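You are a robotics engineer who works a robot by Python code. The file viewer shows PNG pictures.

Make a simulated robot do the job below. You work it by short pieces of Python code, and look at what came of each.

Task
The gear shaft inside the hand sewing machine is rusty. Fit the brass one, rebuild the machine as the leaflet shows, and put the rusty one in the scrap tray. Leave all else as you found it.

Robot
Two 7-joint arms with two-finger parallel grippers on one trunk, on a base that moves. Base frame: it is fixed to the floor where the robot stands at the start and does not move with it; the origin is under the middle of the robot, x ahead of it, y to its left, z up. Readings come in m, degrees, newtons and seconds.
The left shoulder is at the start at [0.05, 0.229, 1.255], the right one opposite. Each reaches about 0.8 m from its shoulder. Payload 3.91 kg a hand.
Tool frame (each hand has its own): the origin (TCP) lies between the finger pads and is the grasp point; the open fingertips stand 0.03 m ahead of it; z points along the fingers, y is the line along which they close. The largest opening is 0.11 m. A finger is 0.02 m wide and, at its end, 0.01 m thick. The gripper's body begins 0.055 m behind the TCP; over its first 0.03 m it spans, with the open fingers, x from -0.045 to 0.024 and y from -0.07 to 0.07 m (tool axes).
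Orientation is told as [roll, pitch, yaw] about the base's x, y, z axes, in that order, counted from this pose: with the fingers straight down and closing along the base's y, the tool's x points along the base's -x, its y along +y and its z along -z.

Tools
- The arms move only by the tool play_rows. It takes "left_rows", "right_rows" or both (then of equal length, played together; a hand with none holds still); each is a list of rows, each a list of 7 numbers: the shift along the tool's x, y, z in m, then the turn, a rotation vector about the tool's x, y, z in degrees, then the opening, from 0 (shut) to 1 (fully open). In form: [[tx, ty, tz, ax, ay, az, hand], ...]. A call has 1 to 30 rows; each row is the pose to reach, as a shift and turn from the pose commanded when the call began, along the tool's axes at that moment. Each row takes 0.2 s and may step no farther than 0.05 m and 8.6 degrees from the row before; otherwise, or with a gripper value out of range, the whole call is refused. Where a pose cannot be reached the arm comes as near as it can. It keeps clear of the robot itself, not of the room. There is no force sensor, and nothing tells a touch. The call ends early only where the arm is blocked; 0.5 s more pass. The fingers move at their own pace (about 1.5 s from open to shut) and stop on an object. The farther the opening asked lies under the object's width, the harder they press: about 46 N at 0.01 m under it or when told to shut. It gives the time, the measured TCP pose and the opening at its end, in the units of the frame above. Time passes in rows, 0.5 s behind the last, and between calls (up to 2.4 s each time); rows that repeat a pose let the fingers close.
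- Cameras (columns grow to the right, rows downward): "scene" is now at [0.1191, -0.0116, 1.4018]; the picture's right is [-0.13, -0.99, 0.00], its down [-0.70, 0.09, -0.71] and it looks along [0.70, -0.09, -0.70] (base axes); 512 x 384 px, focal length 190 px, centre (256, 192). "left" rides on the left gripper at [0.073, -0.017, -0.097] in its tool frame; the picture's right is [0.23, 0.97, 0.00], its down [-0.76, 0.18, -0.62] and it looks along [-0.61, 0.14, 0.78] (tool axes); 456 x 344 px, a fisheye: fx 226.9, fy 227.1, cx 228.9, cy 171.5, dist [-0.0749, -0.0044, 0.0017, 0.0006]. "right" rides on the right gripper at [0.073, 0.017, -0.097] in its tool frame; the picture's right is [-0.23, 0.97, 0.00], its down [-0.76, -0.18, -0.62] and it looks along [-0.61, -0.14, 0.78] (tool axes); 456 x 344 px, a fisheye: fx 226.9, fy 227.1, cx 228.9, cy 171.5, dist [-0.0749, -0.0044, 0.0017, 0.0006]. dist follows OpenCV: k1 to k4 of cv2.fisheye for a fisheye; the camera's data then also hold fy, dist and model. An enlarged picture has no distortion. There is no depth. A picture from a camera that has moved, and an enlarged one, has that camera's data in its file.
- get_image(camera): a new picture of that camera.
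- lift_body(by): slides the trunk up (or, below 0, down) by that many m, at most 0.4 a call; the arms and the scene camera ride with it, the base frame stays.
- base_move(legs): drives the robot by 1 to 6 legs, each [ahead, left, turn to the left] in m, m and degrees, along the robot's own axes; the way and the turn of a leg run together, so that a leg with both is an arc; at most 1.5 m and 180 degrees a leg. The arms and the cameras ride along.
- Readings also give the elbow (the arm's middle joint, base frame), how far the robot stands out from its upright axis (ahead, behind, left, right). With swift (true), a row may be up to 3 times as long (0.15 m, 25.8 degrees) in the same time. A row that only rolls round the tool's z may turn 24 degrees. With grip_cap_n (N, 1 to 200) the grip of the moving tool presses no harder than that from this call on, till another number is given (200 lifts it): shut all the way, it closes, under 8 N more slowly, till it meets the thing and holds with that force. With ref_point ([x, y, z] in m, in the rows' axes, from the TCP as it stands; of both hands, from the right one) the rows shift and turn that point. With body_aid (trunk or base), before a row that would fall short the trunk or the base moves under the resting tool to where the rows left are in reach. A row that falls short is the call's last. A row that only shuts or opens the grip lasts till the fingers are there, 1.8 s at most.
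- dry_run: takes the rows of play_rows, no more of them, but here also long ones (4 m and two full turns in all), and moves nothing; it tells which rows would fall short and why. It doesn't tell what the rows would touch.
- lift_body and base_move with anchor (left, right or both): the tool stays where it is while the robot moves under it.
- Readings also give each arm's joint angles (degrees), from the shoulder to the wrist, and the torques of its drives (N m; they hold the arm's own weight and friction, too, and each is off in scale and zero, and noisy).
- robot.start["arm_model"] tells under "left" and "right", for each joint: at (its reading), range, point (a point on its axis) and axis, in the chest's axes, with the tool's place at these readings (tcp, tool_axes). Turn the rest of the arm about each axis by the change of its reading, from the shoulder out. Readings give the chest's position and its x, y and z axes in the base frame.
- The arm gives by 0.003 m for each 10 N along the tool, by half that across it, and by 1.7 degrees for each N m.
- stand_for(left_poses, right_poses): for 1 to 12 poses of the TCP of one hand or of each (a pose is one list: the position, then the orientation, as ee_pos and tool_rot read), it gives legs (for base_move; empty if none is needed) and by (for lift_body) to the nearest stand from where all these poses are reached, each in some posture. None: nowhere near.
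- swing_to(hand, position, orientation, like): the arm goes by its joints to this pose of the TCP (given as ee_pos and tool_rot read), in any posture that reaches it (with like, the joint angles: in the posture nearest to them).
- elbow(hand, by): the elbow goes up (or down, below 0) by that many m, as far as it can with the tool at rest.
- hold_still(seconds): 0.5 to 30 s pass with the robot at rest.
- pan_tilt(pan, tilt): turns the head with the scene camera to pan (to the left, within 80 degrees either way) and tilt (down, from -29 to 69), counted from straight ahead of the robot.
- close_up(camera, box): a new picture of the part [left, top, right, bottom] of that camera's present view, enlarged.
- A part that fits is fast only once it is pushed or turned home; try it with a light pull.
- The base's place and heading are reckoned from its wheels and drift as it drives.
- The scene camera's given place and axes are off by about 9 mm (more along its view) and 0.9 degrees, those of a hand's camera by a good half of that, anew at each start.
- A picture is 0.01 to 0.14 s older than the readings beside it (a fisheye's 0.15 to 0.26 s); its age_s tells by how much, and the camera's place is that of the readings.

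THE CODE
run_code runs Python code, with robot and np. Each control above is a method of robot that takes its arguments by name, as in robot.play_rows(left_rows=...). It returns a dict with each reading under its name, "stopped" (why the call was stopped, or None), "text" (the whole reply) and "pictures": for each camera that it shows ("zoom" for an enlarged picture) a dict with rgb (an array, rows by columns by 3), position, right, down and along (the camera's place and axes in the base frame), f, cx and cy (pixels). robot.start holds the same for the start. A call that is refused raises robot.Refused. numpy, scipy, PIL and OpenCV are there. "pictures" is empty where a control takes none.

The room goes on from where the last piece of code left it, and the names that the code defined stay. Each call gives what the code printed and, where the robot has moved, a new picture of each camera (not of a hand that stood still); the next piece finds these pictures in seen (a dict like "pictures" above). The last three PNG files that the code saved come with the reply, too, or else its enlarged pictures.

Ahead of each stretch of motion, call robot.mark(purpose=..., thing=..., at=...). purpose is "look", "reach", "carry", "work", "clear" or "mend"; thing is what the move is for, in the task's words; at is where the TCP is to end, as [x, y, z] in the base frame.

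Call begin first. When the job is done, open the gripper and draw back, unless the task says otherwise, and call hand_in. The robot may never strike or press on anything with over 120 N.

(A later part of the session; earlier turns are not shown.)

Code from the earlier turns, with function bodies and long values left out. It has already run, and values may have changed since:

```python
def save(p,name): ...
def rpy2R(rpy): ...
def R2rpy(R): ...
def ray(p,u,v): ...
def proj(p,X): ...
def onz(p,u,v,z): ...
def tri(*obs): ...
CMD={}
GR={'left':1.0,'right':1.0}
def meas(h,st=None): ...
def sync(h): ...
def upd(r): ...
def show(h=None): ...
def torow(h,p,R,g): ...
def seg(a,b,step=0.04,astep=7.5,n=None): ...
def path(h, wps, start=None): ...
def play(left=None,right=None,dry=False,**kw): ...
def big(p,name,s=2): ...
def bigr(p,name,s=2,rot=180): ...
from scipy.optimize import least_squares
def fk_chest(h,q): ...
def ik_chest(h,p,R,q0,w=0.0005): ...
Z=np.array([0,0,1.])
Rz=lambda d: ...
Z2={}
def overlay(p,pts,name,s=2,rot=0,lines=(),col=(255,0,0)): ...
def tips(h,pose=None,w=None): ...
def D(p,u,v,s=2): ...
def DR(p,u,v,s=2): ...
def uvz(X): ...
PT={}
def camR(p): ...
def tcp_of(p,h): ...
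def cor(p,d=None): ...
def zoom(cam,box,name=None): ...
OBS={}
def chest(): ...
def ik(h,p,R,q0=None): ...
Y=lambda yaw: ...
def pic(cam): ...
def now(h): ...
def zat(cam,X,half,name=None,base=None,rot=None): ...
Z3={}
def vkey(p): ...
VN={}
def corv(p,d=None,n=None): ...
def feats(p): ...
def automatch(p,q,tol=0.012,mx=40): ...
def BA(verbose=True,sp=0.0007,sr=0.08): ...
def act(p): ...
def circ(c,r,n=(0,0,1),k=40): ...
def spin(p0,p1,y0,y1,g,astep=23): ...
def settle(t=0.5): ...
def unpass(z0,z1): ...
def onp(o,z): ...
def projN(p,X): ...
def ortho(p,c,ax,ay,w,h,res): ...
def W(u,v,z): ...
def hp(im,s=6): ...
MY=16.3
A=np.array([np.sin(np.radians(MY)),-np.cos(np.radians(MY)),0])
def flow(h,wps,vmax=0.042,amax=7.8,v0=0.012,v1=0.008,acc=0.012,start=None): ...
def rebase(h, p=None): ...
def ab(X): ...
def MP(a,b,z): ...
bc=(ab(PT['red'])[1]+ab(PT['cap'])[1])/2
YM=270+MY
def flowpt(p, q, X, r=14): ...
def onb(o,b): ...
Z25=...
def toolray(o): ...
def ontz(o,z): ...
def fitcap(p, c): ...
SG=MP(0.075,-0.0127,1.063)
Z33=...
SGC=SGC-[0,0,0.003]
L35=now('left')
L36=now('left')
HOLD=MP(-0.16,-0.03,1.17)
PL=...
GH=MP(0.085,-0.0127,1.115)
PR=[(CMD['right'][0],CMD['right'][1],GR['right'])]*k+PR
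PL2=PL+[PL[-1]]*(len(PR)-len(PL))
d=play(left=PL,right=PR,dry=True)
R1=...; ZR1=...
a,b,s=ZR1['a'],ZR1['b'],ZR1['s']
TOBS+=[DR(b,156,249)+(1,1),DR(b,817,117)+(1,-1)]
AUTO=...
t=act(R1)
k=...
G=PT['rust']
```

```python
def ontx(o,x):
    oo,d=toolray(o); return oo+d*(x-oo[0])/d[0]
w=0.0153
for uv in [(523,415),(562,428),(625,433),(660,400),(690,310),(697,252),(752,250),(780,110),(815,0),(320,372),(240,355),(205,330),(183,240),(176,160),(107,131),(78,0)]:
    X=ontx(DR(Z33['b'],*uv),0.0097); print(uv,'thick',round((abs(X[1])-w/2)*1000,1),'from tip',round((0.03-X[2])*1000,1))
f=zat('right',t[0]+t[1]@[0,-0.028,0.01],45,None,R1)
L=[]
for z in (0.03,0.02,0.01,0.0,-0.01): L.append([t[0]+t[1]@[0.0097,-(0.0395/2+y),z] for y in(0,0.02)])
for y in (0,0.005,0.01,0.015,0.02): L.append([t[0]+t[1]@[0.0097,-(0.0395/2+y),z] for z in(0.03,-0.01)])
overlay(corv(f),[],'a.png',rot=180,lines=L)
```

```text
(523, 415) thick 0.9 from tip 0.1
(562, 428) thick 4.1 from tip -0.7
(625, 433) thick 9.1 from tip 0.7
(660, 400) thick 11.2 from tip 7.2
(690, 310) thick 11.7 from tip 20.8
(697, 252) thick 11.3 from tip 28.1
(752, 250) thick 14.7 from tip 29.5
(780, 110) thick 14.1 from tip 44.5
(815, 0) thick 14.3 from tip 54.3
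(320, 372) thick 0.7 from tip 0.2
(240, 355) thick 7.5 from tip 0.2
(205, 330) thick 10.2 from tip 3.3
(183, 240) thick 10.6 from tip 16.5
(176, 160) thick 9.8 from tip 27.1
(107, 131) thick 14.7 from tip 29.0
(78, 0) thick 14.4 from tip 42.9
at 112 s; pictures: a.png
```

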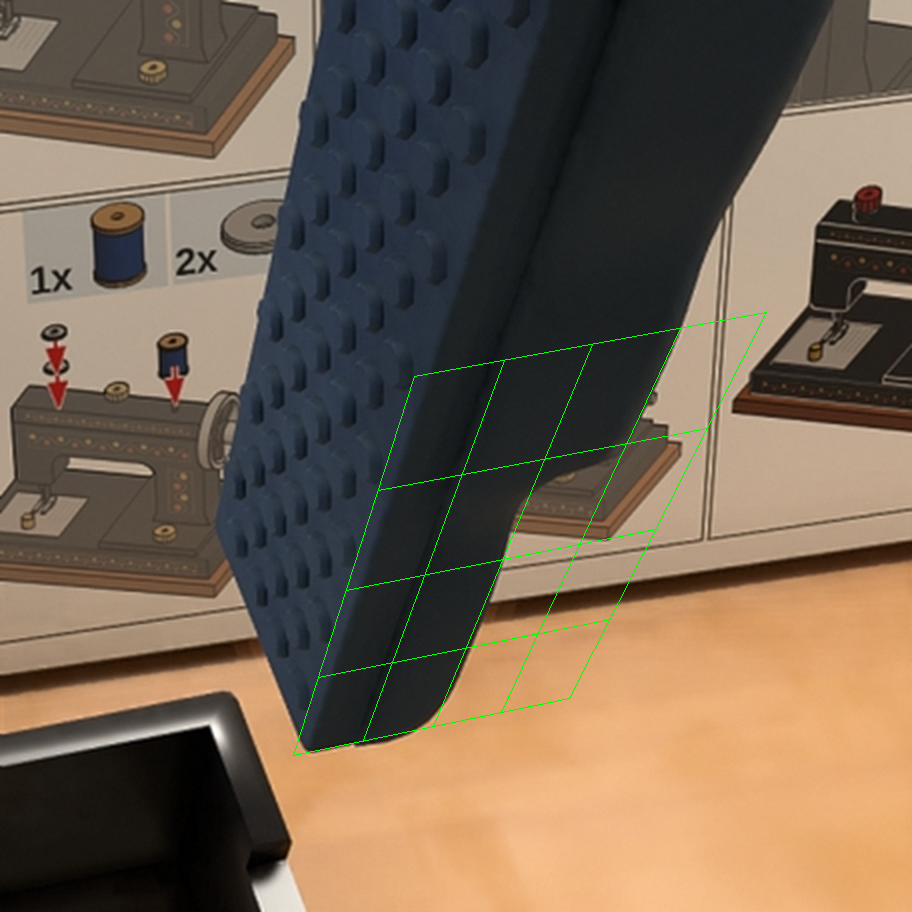

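```python
GG=MP(0.0835,-0.0126,1.042)
d=GG-t[0]; p0=CMD['right'][0]; GGC=p0+d; print(d)
P=flow('right',[dict(p=p0+[d[0],d[1],-0.03],g=0.31),dict(p=GGC)],vmax=0.016,v1=0.004,acc=0.005)
r=play(right=P); settle()
R2=now('right'); ZR2={'b':zat('right',MP(0.085,bc,1.025),50,'a.png',R2),'c':zoom('right',[160,130,290,235]),'s':zat('scene',MP(0.085,bc,1.04),32,'c.png')}
```

```text
[ 0.0001  0.0004 -0.0733]
right camTCP [0.6112 0.0067 1.0432] [ 0.04 -0.2  16.38] -cmd mm [0.45 0.82 1.54] deg [ 0.1  -0.18  0.08] read-cam [-0.5 -1.  -2.3] w 0.0343 q [85.1, -17.3, -90.0, 49.5, -94.7, 87.9, -117.9] tq [18.84, 0.08, 6.97, 0.12, 0.01, 0.03, 0.01]
at 114 s; pictures: scene, right, a.png, c.png
```

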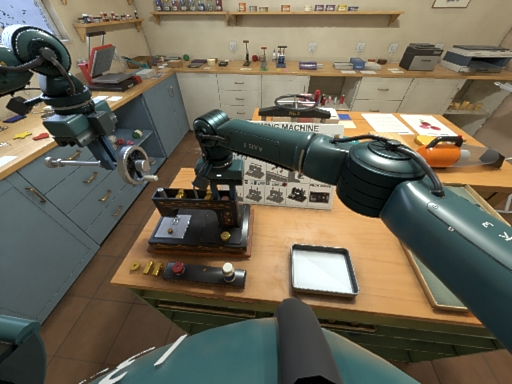

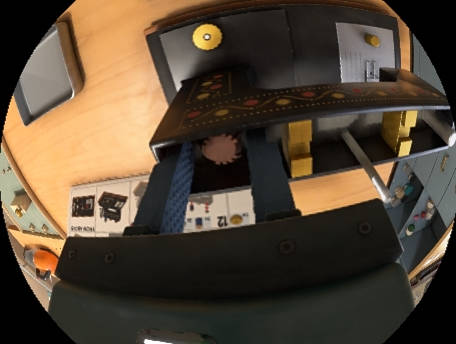

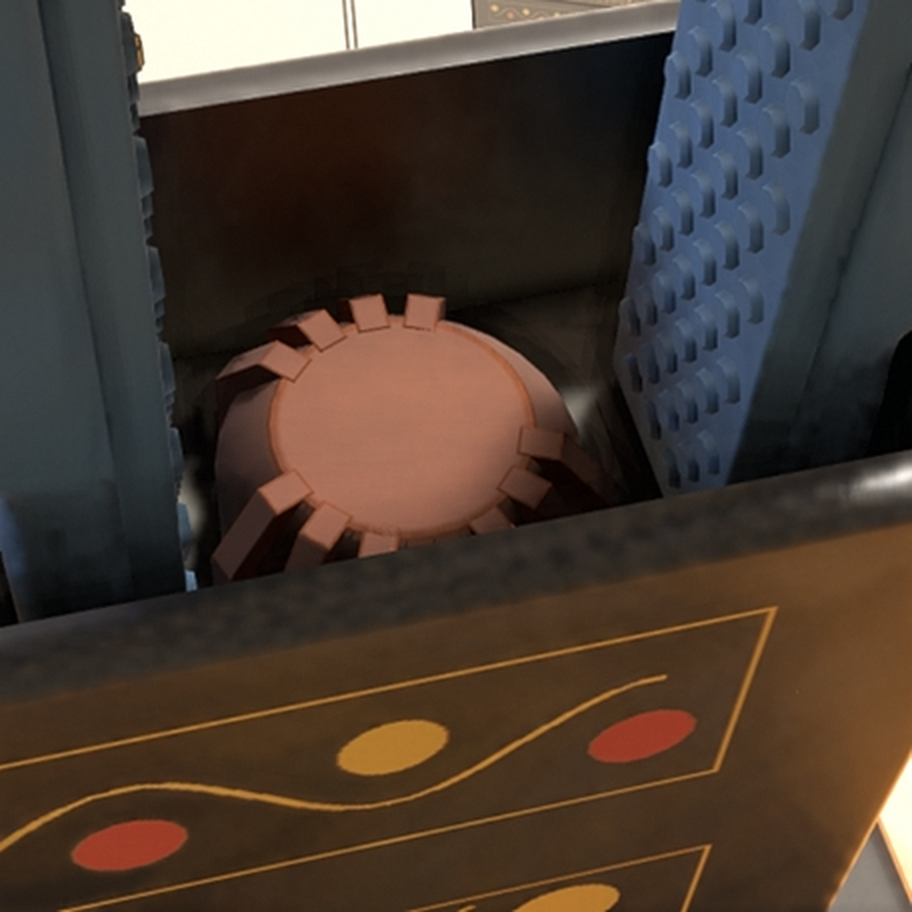

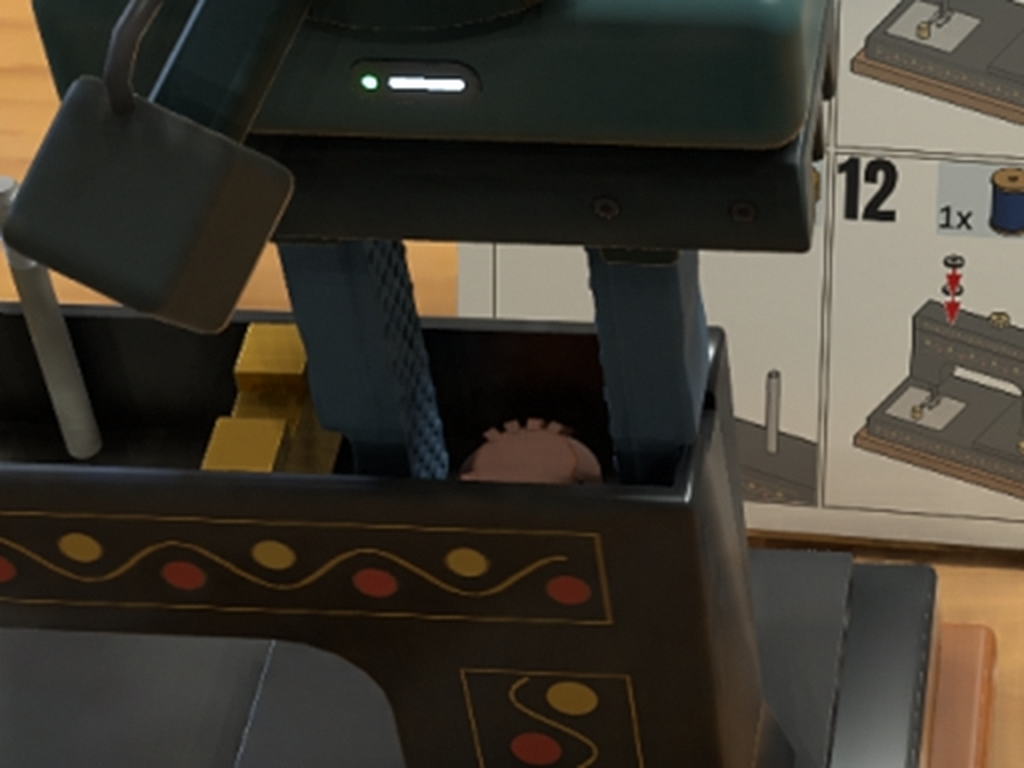

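```python
def fitcirc(p,pts,r,z0=0.02):
    def f(x): return [ (np.linalg.norm(ontz(DR(p,*uv),x[2])[:2]-x[:2])-r)*1000 for uv in pts]
    s=least_squares(f,[0,0,z0],x_scale=[.001]*3); return s.x*1000,np.round(s.fun,2)
print(fitcirc(ZR2['b'],[(268,428),(535,415),(480,335),(390,316),(400,540),(278,470)],0.009))
r=play(right=[(GGC,Y(MY),0.0)],grip_cap_n=35); settle()
R3=now('right'); ZR3={'b':zat('right',MP(0.085,bc,1.025),50,'a.png',R3),'c':zoom('right',[160,130,290,235]),'d':zoom('right',[160,10,300,150])}
SCR=W(0.097,-0.585,0.91)
robot.mark(purpose='carry',thing='rusty gear shaft',at=list(map(float,SCR)))
r=play(right=path('right',[dict(p=GGC+[0,0,0.009],n=3)])); settle()
R4=now('right'); ZR4={'b':zat('right',MP(0.085,bc,1.025),50,'b.png',R4),'s':zat('scene',MP(0.085,bc,1.04),32,'c.png')}
```

```text
(array([ 0.3289,  1.5366, 17.4249]), array([-0.01, -0.05,  0.12, -0.1 , -0.02,  0.05]))
right camTCP [0.6093 0.0076 1.0429] [ 0.21 -0.12 16.63] -cmd mm [-1.38  1.69  1.19] deg [ 0.24 -0.06  0.33] read-cam [-0.7 -1.5 -1.7] w 0.0289 q [85.0, -17.3, -89.9, 49.3, -94.7, 87.8, -118.0] tq [18.81, 0.85, 6.0, -0.3, -0.3, 0.63, 0.03]
right camTCP [0.6103 0.0065 1.0505] [ 0.3  -0.14 16.53] -cmd mm [-0.38  0.6  -0.21] deg [ 0.33 -0.05  0.23] read-cam [-0.3 -0.  -0.3] w 0.0289 q [85.8, -17.1, -89.4, 49.8, -94.2, 88.5, -117.8] tq [20.04, 0.81, 6.53, -0.28, -0.26, 0.86, 0.04]
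at 117 s; pictures: scene, right, a.png, b.png, c.png
```

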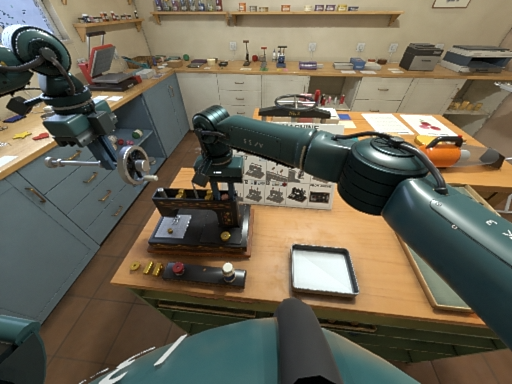

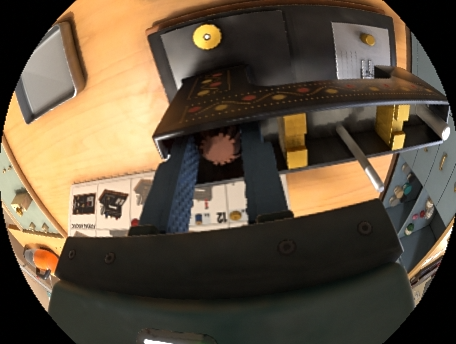

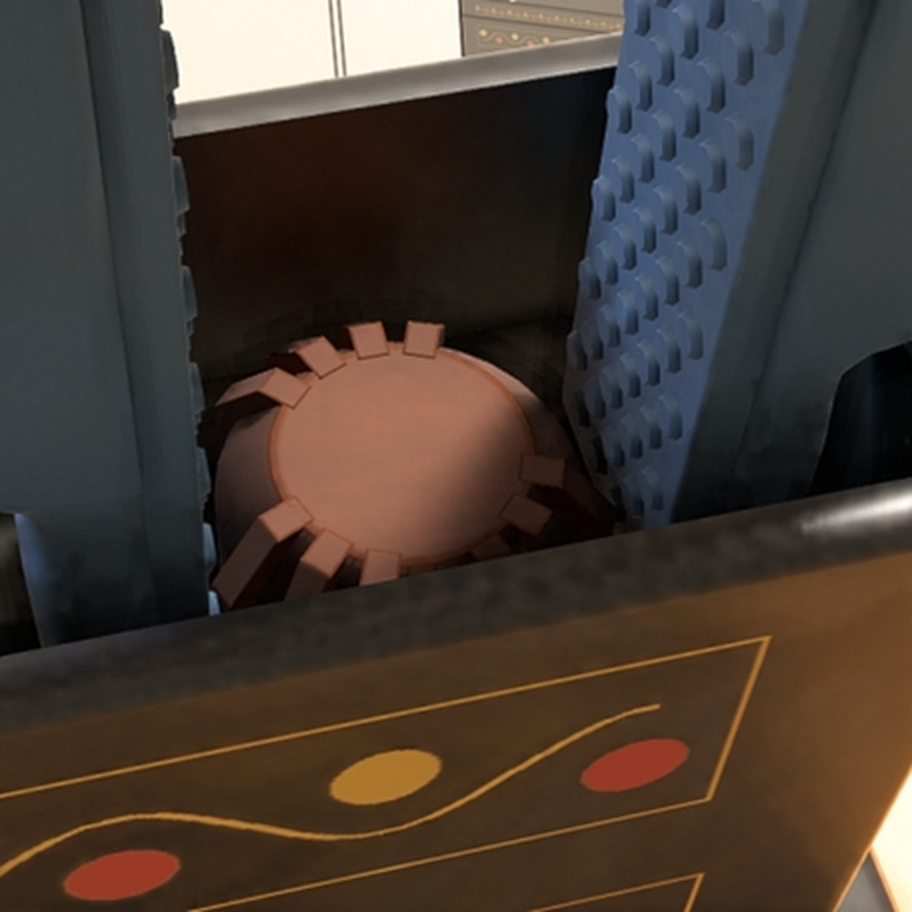

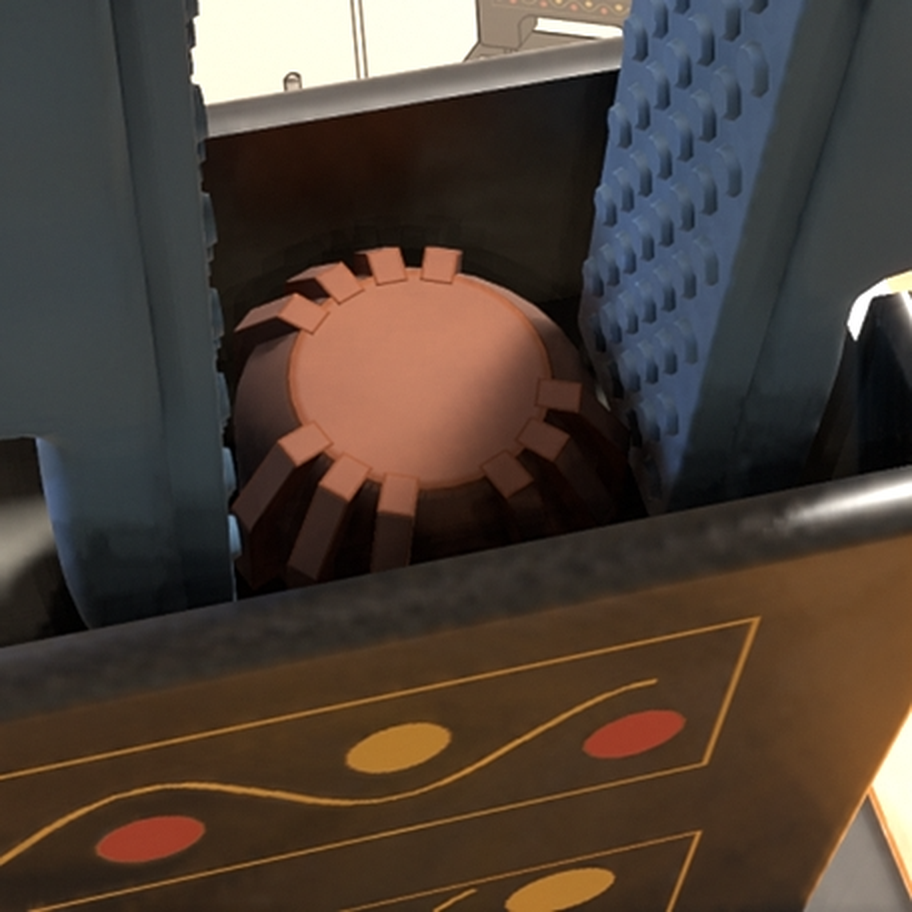

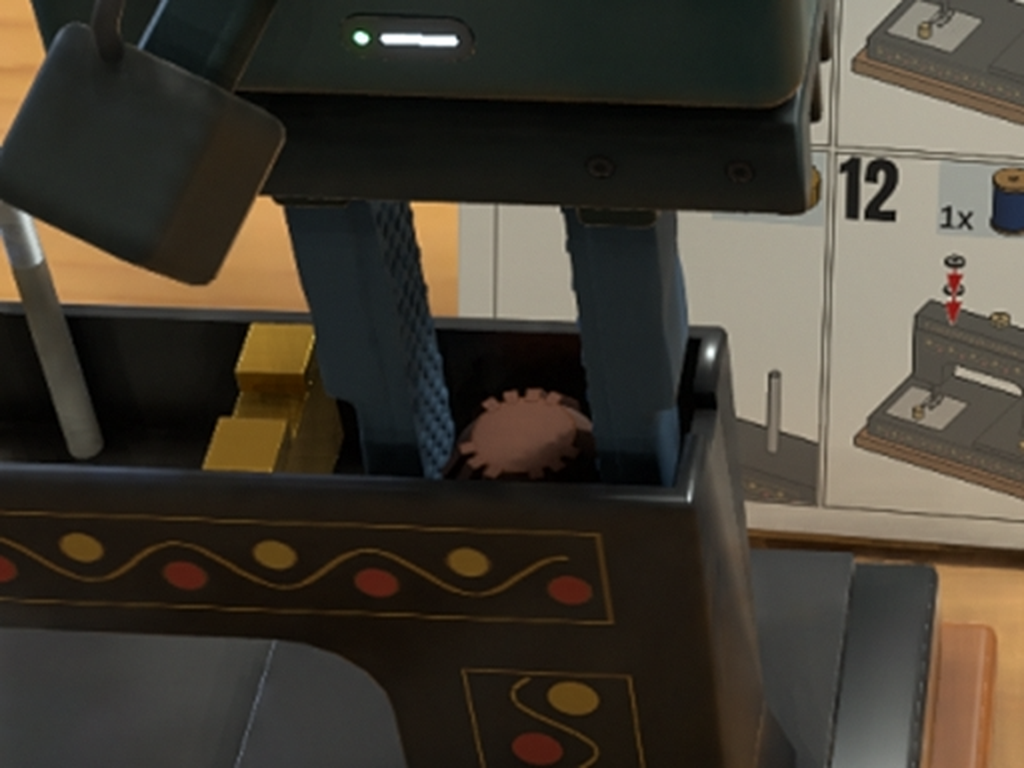

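```python
GGC2=GGC-0.001*A
r=play(right=flow('right',[dict(p=GGC2+[0,0,0.02]),dict(p=GGC2+[0,0,0.105])],vmax=0.02,v0=0.006,acc=0.006)); settle()
R5=now('right'); ZR5={'b':zat('right',MP(0.084,bc,1.05),55,'a.png',R5),'a':zat('right',MP(0.07,bc,1.03),110,'b.png',R5),'c':zoom('right',[160,130,290,235]),'s':zat('scene',MP(0.085,bc,1.075),43,'c.png')}
```

```text
right camTCP [0.61   0.0058 1.1482] [ 0.11 -0.26 16.46] -cmd mm [-0.42 -1.1   1.49] deg [ 0.18 -0.22  0.16] read-cam [0.6 0.  0.1] w 0.0289 q [95.8, -18.0, -83.5, 47.8, -89.2, 97.0, -118.6] tq [18.99, 0.91, 6.84, 0.03, -0.03, 0.02, 0.05]
at 119 s; pictures: scene, right, a.png, b.png, c.png
```

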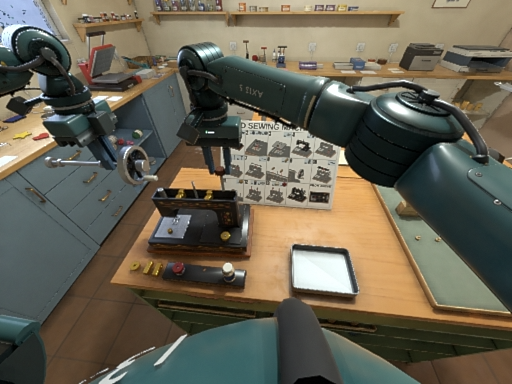

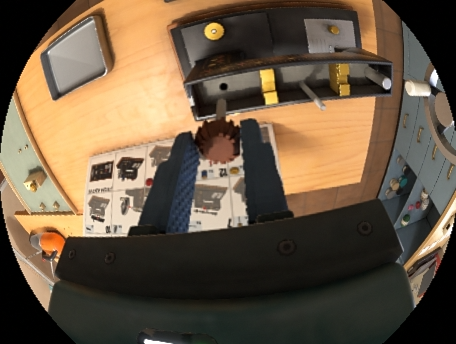

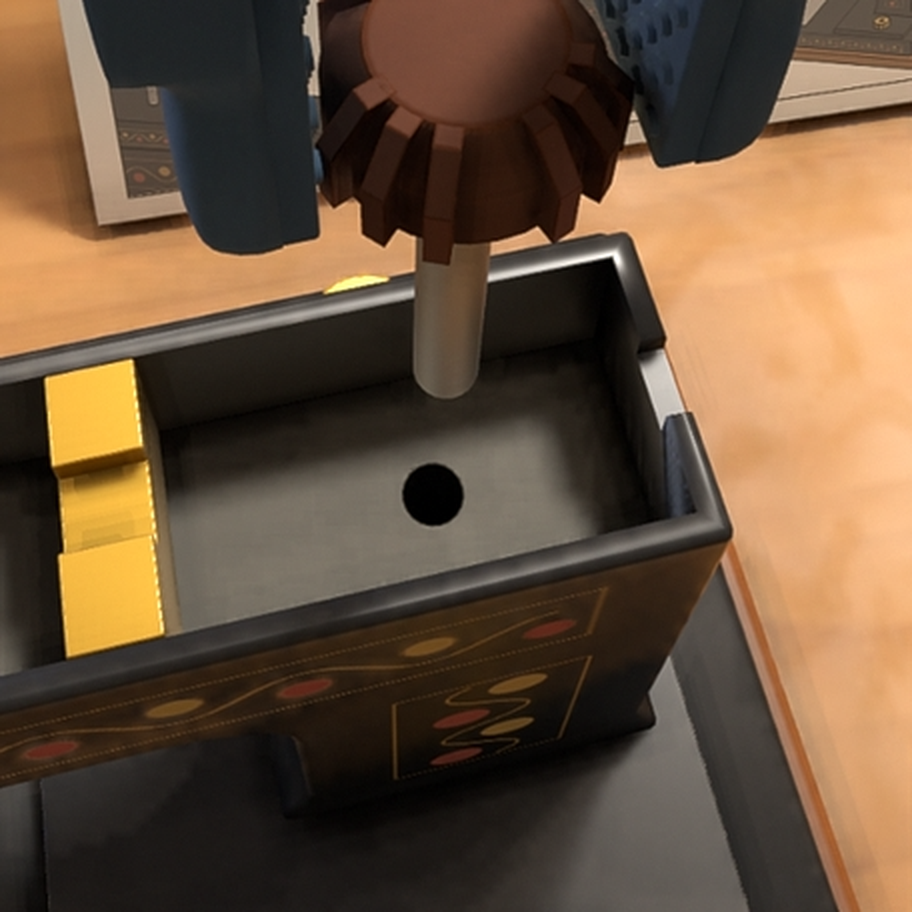

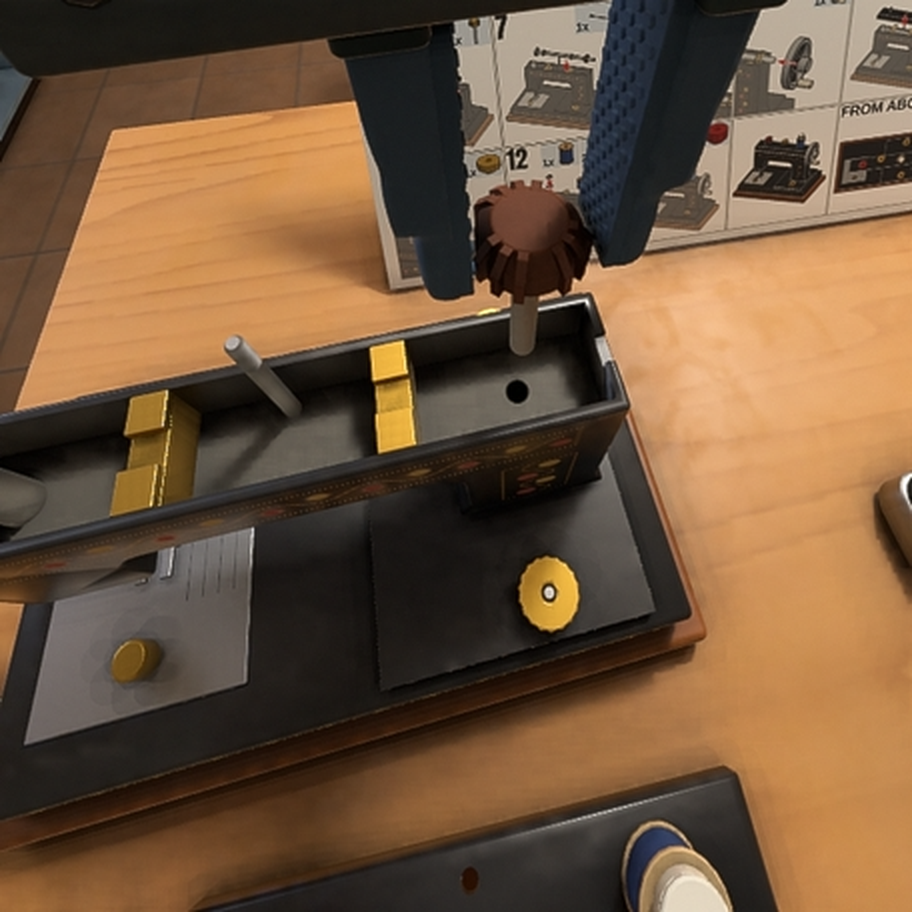

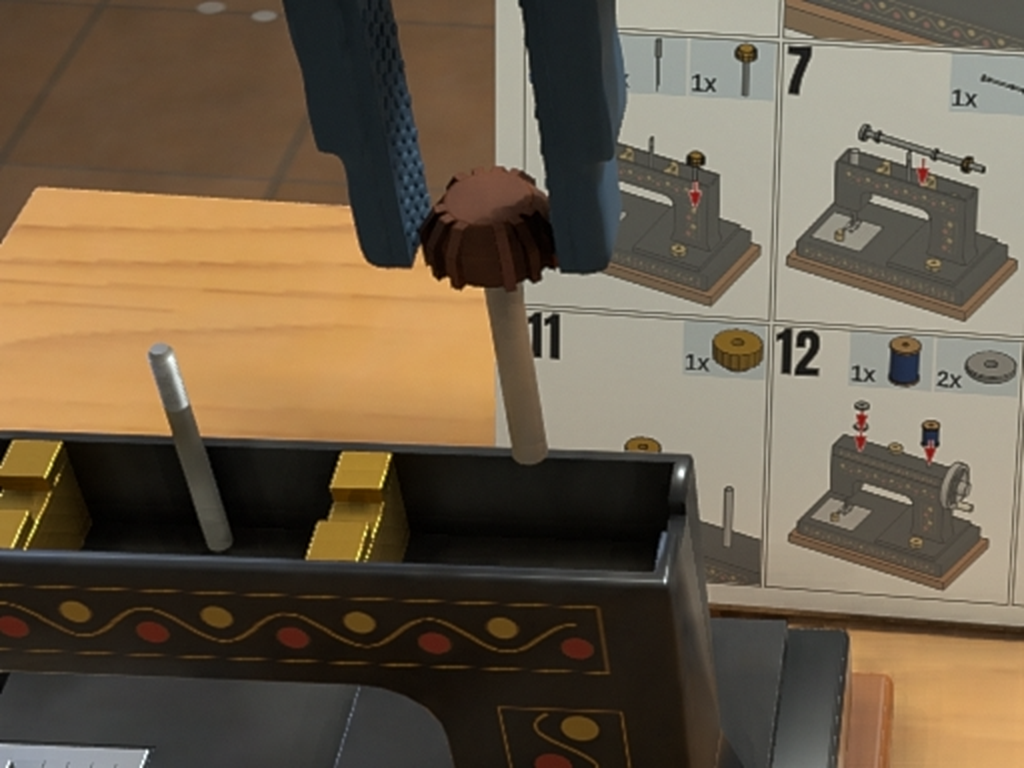

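```python
a,b,s=ZR5['a'],ZR5['b'],ZR5['s']
for k,uv in dict(nut=(233,343),bnut=(549,593),np1=(25,744),np2=(247,684),fp1=(381,690),fp2=(654,613),tbl=(112,130)).items(): OBS[k].append(DR(a,*uv))
for k,uv in dict(s2BR=(133,359),s2BL=(45,377),s2fL=(58,554),s2fR=(152,536)).items(): OBS[k].append(DR(b,*uv))
OBS['nut'].append(D(s,160,352))
for p,q in [(ZR5['c'],ZR1['c']),(ZR5['c'],Z2['s4']),(ZR5['a'],ZR1['a']),(ZR5['b'],ZR1['b']),(ZR5['s'],Z25['s']),(ZR5['s'],ZR1['s']),(ZR2['c'],ZR1['c']),(ZR3['c'],ZR1['c']),(ZR3['d'],ZR1['a']),(ZR2['b'],ZR1['b']),(ZR3['b'],ZR1['b'])]:
    m=automatch(p,q,tol=0.004,mx=12); print(len(m),end=' '); AUTO+=m
BA(verbose=False)
for nm,p in(('R2',R2),('R3',R3),('R5',R5)): t=act(p); print(nm,'TCP',ab(t[0]),R2rpy(t[1]))
print('rust',ab(PT['rust']))
print('hole',onb(DR(b,433,494),-0.0127),ab(onb(DR(b,433,494),-0.0127)),[ab(onp(DR(b,*uv),1.009)) for uv in[(433,494),(402,494),(464,494)]])
X,e=tri(*[(corv(p),u,v) for p,u,v in [DR(b,446,368),D(s,531,452)]]); print('tip',ab(X),e,t[1].T@(X-t[0])); TIP=t[1].T@(X-t[0])
X,e=tri(*[(corv(p),u,v) for p,u,v in [DR(b,467,38),D(s,488,197)]]); print('top',ab(X),e,t[1].T@(X-t[0]))
```

```text
12 12 12 12 12 12 12 12 12 1 2 left mm [ 1.9  -1.54  4.02] deg [-0.31  0.25  0.12] sd [0. 0. 0.] [0. 0. 0.]
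right mm [ 5.72 -1.41  6.4 ] deg [-0.52  0.35 -0.36] sd [0. 0. 0.] [0. 0. 0.]
scene mm [-0.56  1.27  9.19] deg [ 0.68 -0.1   0.42] sd [0. 0. 0.] [0. 0. 0.]
median px 0.060307053087306606 finger [-0.3505  0.7931] tipres [ 0.6 -0.3  0.   0.6 -1.   0.3 -1.  -2.5 -1.2  1.  -0.7  0.9 -0.8 -0.7
  0.8  0.4  0.1  0.4 -0.8  0.4  0.2  0.9  0.7 -0.2  0.8  0.5  0.  -0.4
  0.3 -1.3  1.9  0.5]
R2 TCP [ 0.084  -0.0121  1.0432] [ 0.0333 -0.1878 16.3276]
R3 TCP [ 0.0835 -0.0135  1.0429] [ 0.1736 -0.119  16.5589]
R5 TCP [ 0.0843 -0.0131  1.1476] [ 0.1115 -0.2894 16.5134]
rust [ 0.0831 -0.0126  1.0225]
hole [0.6101 0.0073 1.0099] [ 0.0831 -0.0127  1.0099] [array([ 0.0832, -0.0124,  1.009 ]), array([ 0.0788, -0.0114,  1.009 ]), array([ 0.0876, -0.0134,  1.009 ])]
tip [ 0.0841 -0.0129  1.0571] [array([-0.5,  0.5]), array([-0.3,  0.2])] [0.0002 0.     0.0905]
top [ 0.0844 -0.0128  1.1288] [array([-0.4,  0.7]), array([-0.2,  0.2])] [-0.0003 -0.0001  0.0188]
at 119 s; pictures: none, as the robot has not moved
```

```python
HOLE=MP(0.0831,-0.0126,1.0097); R5_CMD=CMD['right']; R5_ACT=act(R5)
RT=rpy2R([0,-35,-35]); zt_=RT[:,2]; dh=np.r_[zt_[:2],0]/np.linalg.norm(zt_[:2])
TT=W(0.122,-0.615,0.8645); TP0=TT-0.0905*zt_
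p0=CMD['right'][0]
P=flow('right',[dict(p=p0+0.06*A+[0,0,0.002],R=rpy2R([0,-5,8])),dict(p=W(0.11,-0.51,1.06),R=rpy2R([0,-28,-25])),dict(p=TP0+[0,0,0.035],R=RT),dict(p=TP0+[0,0,0.006])],v1=0.005)
print(len(P),uvz(TP0))
for x in P[::2]: print(uvz(x[0]+x[1]@[0,0,0.0905]),uvz(x[0]+x[1]@[0.073,0.017,-0.097]))
d=play(right=P,dry=True)
print(ik('right',TP0,RT))
if 'every row is in reach' in d['text']:
    robot.mark(purpose='carry',thing='rusty gear shaft',at=list(map(float,TP0)))
    r=play(right=P); settle()
    R6=now('right'); ZR6={'b':zat('right',TT+[0,0,0.02],70,'a.png',R6),'s':zat('scene',TT+[0,0,0.03],70,'c.png')}
```

```text
13 [ 0.0875 -0.5762  0.9386]
[ 0.2049 -0.3128  1.0572] [ 0.1283 -0.2973  1.2434]
[ 0.2113 -0.3717  1.0583] [ 0.1213 -0.3421  1.2367]
[ 0.1863 -0.443   1.0376] [ 0.0813 -0.3816  1.1988]
[ 0.1525 -0.5084  0.9979] [ 0.0426 -0.4142  1.1386]
[ 0.1313 -0.5783  0.9498] [ 0.0261 -0.4576  1.0728]
[ 0.122 -0.615  0.893] [ 0.0236 -0.4786  1.0047]
[ 0.122  -0.615   0.8705] [ 0.0236 -0.4786  0.9822]
every row is in reach
(array([  68.6,   24.8, -104.1,  117.3, -138.9,  108. ,  -37.1]), np.float64(0.0))
right camTCP [ 0.5622 -0.2871  0.9445] [ -0.16 -34.85 -34.73] -cmd mm [-1.48  1.14 -0.17] deg [-0.02  0.2   0.18] read-cam [-0.3 -0.9 -1. ] w 0.0289 q [82.3, 20.3, -117.4, 117.9, -128.4, 98.4, -27.5] tq [16.2, 0.18, 7.25, 1.01, -0.34, 0.86, 0.05]
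at 122 s; pictures: scene, right, a.png, c.png
```

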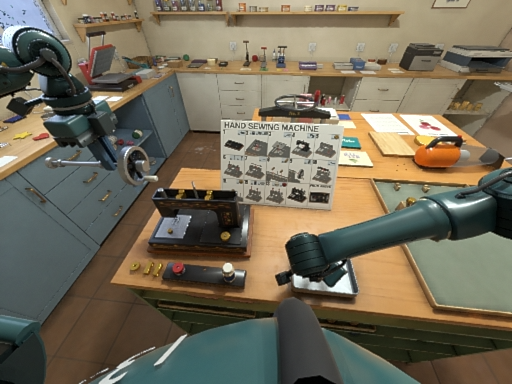

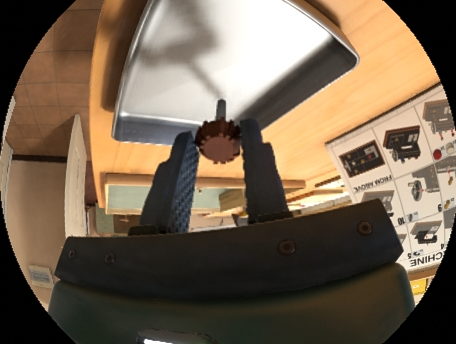

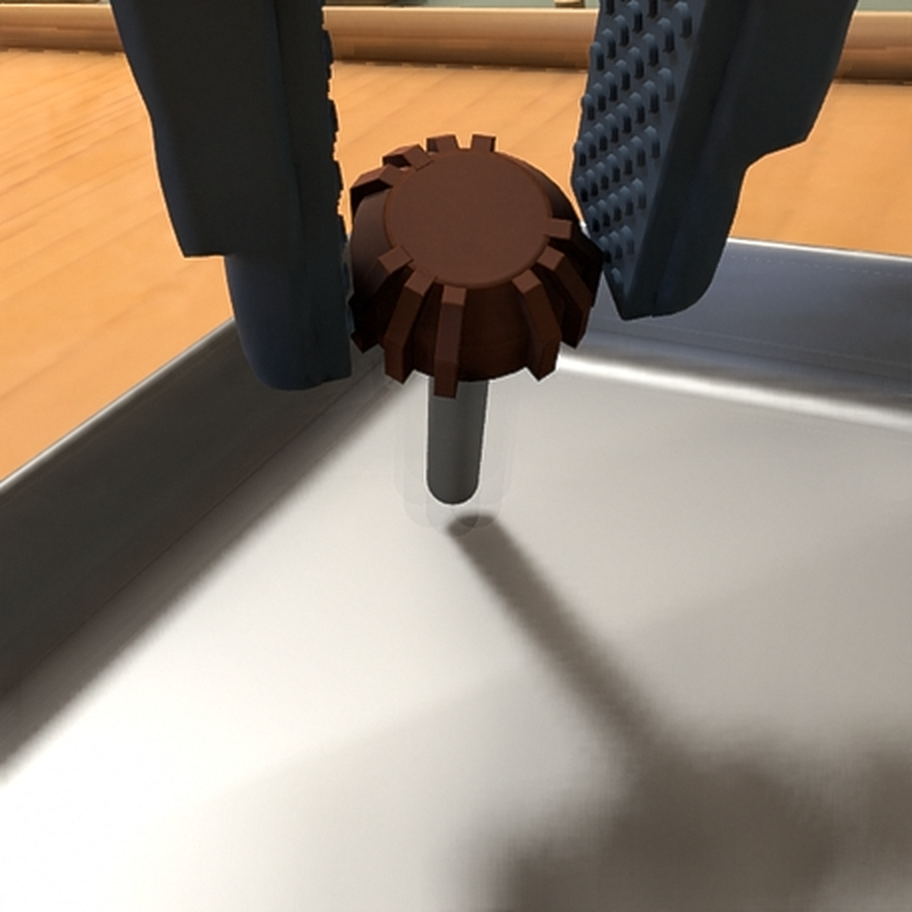

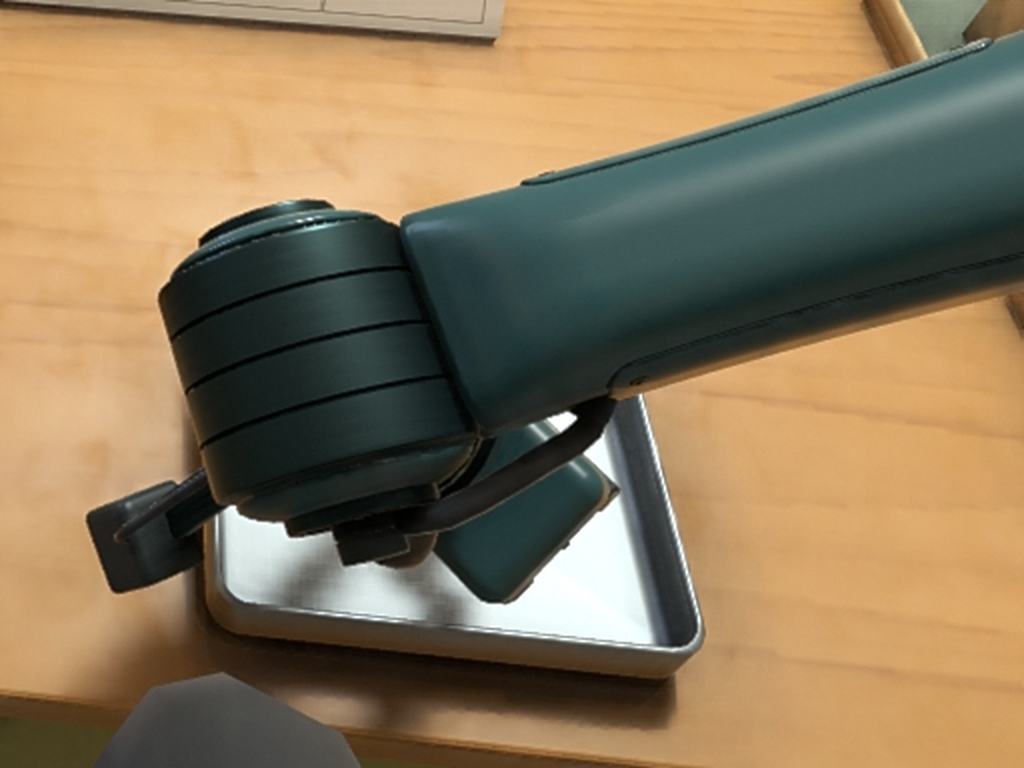

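```python
L_=0.063; P=[]
for th_ in (35,42,50,58,65,71,76,78):
    c=TT+[0,0,0.0015*(th_-35)/43]+L_*(-dh*np.sin(np.radians(th_))+Z*np.cos(np.radians(th_)))
    P.append((c-0.0275*zt_,RT,0.0))
print(uvz(P[-1][0]),uvz(P[-1][0]+RT@[0.01,0,0.03]))
d=play(right=P,dry=True)
robot.mark(purpose='carry',thing='rusty gear shaft',at=list(map(float,P[-1][0])))
r=play(right=P,grip_cap_n=8); settle()
R7=now('right'); ZR7={'b':zat('right',P[-1][0]+0.04*zt_,70,'a.png',R7)}
```

```text
[ 0.0706 -0.5571  0.9016] [ 0.0766 -0.5639  0.8713]
every row is in reach
right camTCP [ 0.5414 -0.2737  0.9026] [ -0.2  -34.98 -34.88] -cmd mm [-1.38 -0.09  1.01] deg [-0.12  0.11  0.01] read-cam [ 0.7 -0.8 -1.1] w 0.0292 q [76.4, 15.1, -120.3, 113.1, -132.0, 97.7, -23.6] tq [15.05, 0.55, 6.78, 1.46, -0.29, 0.72, 0.04]
at 125 s; pictures: scene, right, a.png
```

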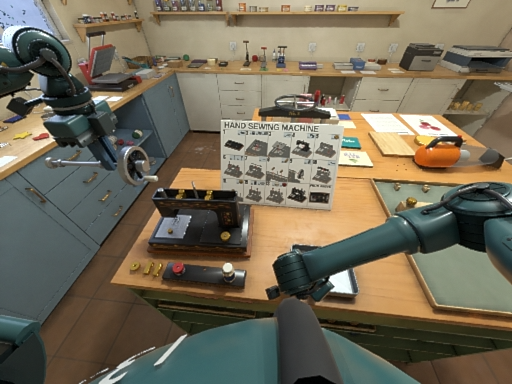

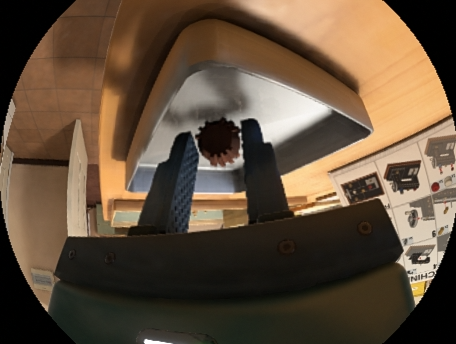

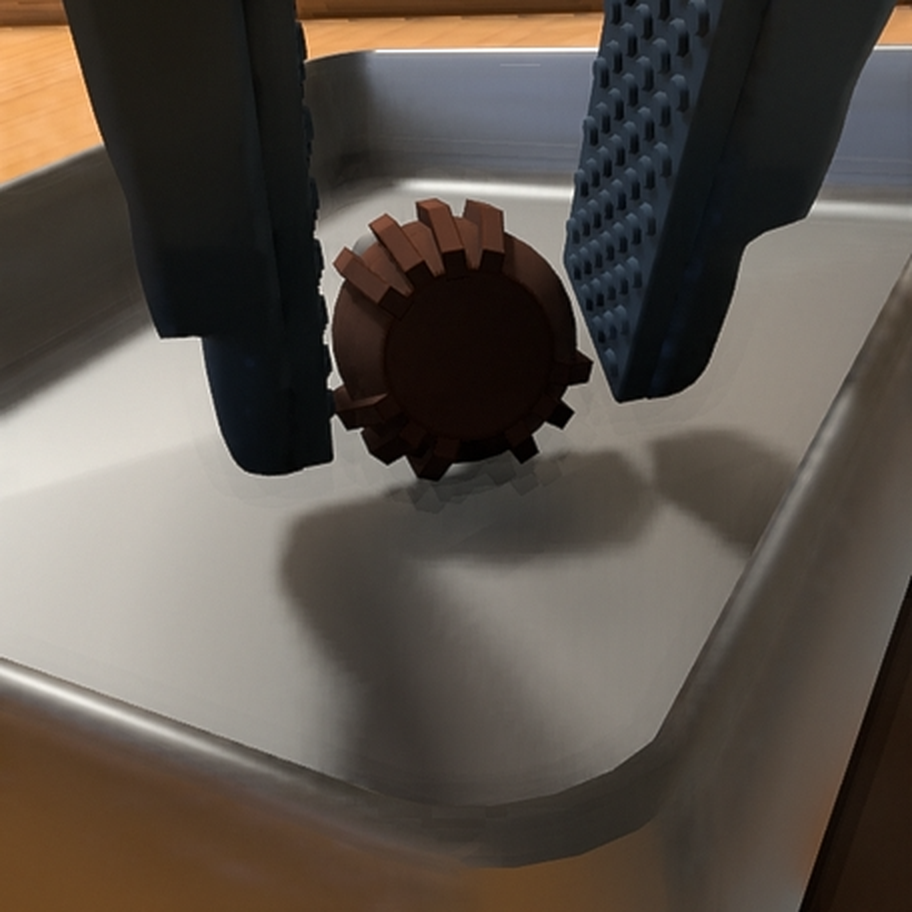

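```python
big(Z2['s3'],'a.png')
o,dd=ray(corv(Z2['r1']),*DR(Z2['r1'],348,298)[1:])
overlay(corv(Z2['s3']),[o+dd*(z-o[2])/dd[2] for z in(0.92,0.93,0.94,0.95)],'a.png')
BR=o+dd*(0.935-o[2])/dd[2]; print(BR)
for yaw,tilt in((-20,0),(-20,8),(-10,12)):
    Rr=rpy2R([0,-tilt,yaw]); print(yaw,tilt,ik('right',BR+[0,0,0.02],Rr),ik('right',BR+[0,0,0.10],Rr))
    P=flow('right',[dict(p=CMD['right'][0]+[0,0,0.06]),dict(p=BR+[-0.05,0.02,0.11],R=Rr),dict(p=BR+[0,0,0.10]),dict(p=BR+[0,0,0.019])]); play(right=P,dry=True)
```

```text
[ 0.8912 -0.553   0.935 ]
-20 0 (array([  77.9,   24.2,  -92.8,    7.5,  -84.1,   73. , -165.3]), np.float64(20.92)) (array([  85.8,   24.6,  -92.5,    7.5,  -86.5,   82.3, -165.4]), np.float64(13.55))
right hand would fall short: row 15, 16, 17, 18, 19 (row 15: the arm is stretched; short by 0.017 m and 0.0 degrees; no clear posture reaches the last pose from here; it does with the base 0.1 m ahead and 0.0 to the left; it does with the tool turned by [-10.0, -28.0, 0.0] degrees about the base axes; with body_aid the robot looks for a place from which the rows are in reach)
-20 8 (array([  77.1,   23.7,  -85.5,    7.6,  -93.1,   69.5, -164.2]), np.float64(3.89)) (array([  84.5,   31.7,  -85.9,   23.1,  -96.1,   78.8, -156.6]), np.float64(0.01))
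right hand would fall short: row 19 (row 19: the arm is stretched; short by 0.011 m and 0.0 degrees; the last pose is in reach with the trunk moved by -0.05 m; with body_aid the robot looks for a place from which the rows are in reach)
-10 12 (array([  75.8,   32.7,  -85.2,   25.1,  -95.5,   66.4, -165.2]), np.float64(0.01)) (array([  84.1,   38.6,  -87.2,   36.1,  -96.1,   74.5, -160.1]), np.float64(0.0))
every row is in reach
at 125 s; pictures: scene, a.png
```

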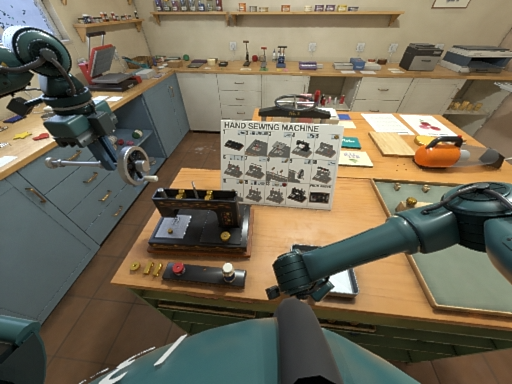

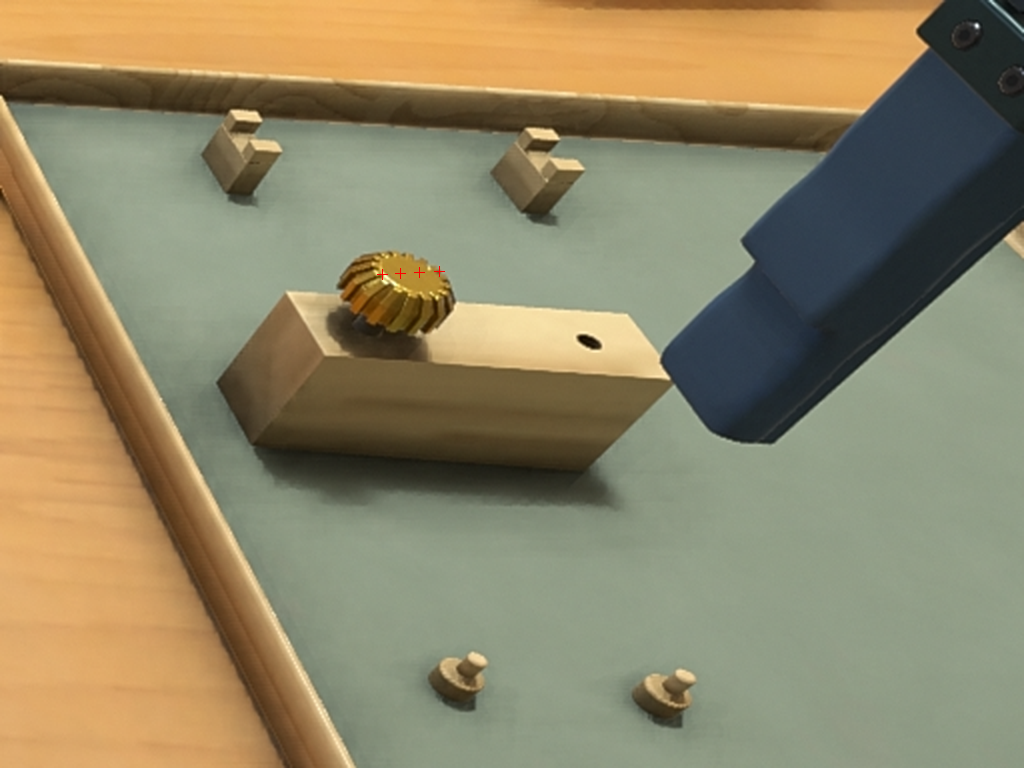

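```python
o,dd=toolray(DR(ZR5['b'],437,261))
for z in np.arange(0.028,0.036,0.001): X=o+dd*(z-o[2])/dd[2]; print(round(z,3),round(np.hypot(X[0]+0.0003,X[1]),4),end='; ')
TL=12.0
RB=rpy2R([0,-TL,-12]); RI=rpy2R([0,-TL,MY])
print(ik('right',HOLE+[0,0,0.03],RI,[85,-17,-90,49,-95,88,-118]),ik('right',HOLE+[0,0,0.14],RI,[85,-17,-90,49,-95,88,-118]))
BG=BR-[0,0,0.011]-RB@[0.003,0,0.03]
p0=CMD['right'][0]-[0,0,0.002]
r=play(right=[(p0,RT,0.0),(p0,RT,0.38)],grip_cap_n=8)
robot.mark(purpose='clear',thing='rusty gear shaft',at=list(map(float,p0+[0,0,0.07])))
P=flow('right',[dict(p=p0-0.02*zt_+[0,0,0.025]),dict(p=p0+[0.03,-0.03,0.09],R=rpy2R([0,-30,-31])),dict(p=BG+[-0.07,0.04,0.085],R=RB),dict(p=BG+[0,0,0.06]),dict(p=BG+[0,0,0.032])],v1=0.006)
d=play(right=P,dry=True)
if 'every row is in reach' in d['text']:
    r=play(right=P[:3])
    robot.mark(purpose='reach',thing='brass gear shaft',at=list(map(float,BG)))
    r=play(right=P[3:]); settle()
    R8=now('right'); ZR8={'b':zat('right',BR,45,'a.png',R8),'a':zat('right',BR,110,None,R8),'s':zat('scene',BR,32,'b.png'),'t':zat('scene',W(0.1,-0.585,0.87),50,'c.png')}
```

```text
0.028 0.0165; 0.029 0.016; 0.03 0.0155; 0.031 0.0151; 0.032 0.0146; 0.033 0.0141; 0.034 0.0136; 0.035 0.0132; (array([  86.1,  -13.5,  -93.4,   62.4, -103.7,   82.3, -107.3]), np.float64(0.0)) (array([  96.7,  -13.8,  -85.6,   61.5,  -96.9,   91.6, -109.6]), np.float64(0.0))
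every row is in reach
right camTCP [ 0.888  -0.5511  0.9875] [  0.02 -11.91 -11.95] -cmd mm [0.04 1.26 1.53] deg [0.04 0.08 0.05] read-cam [-0.5 -1.1 -1.9] w 0.0413 q [83.5, 36.8, -102.3, 34.0, -83.9, 65.5, -158.3] tq [21.61, 1.44, 4.99, -0.88, -0.12, -0.2, 0.07]
at 130 s; pictures: scene, right, a.png, b.png, c.png
```

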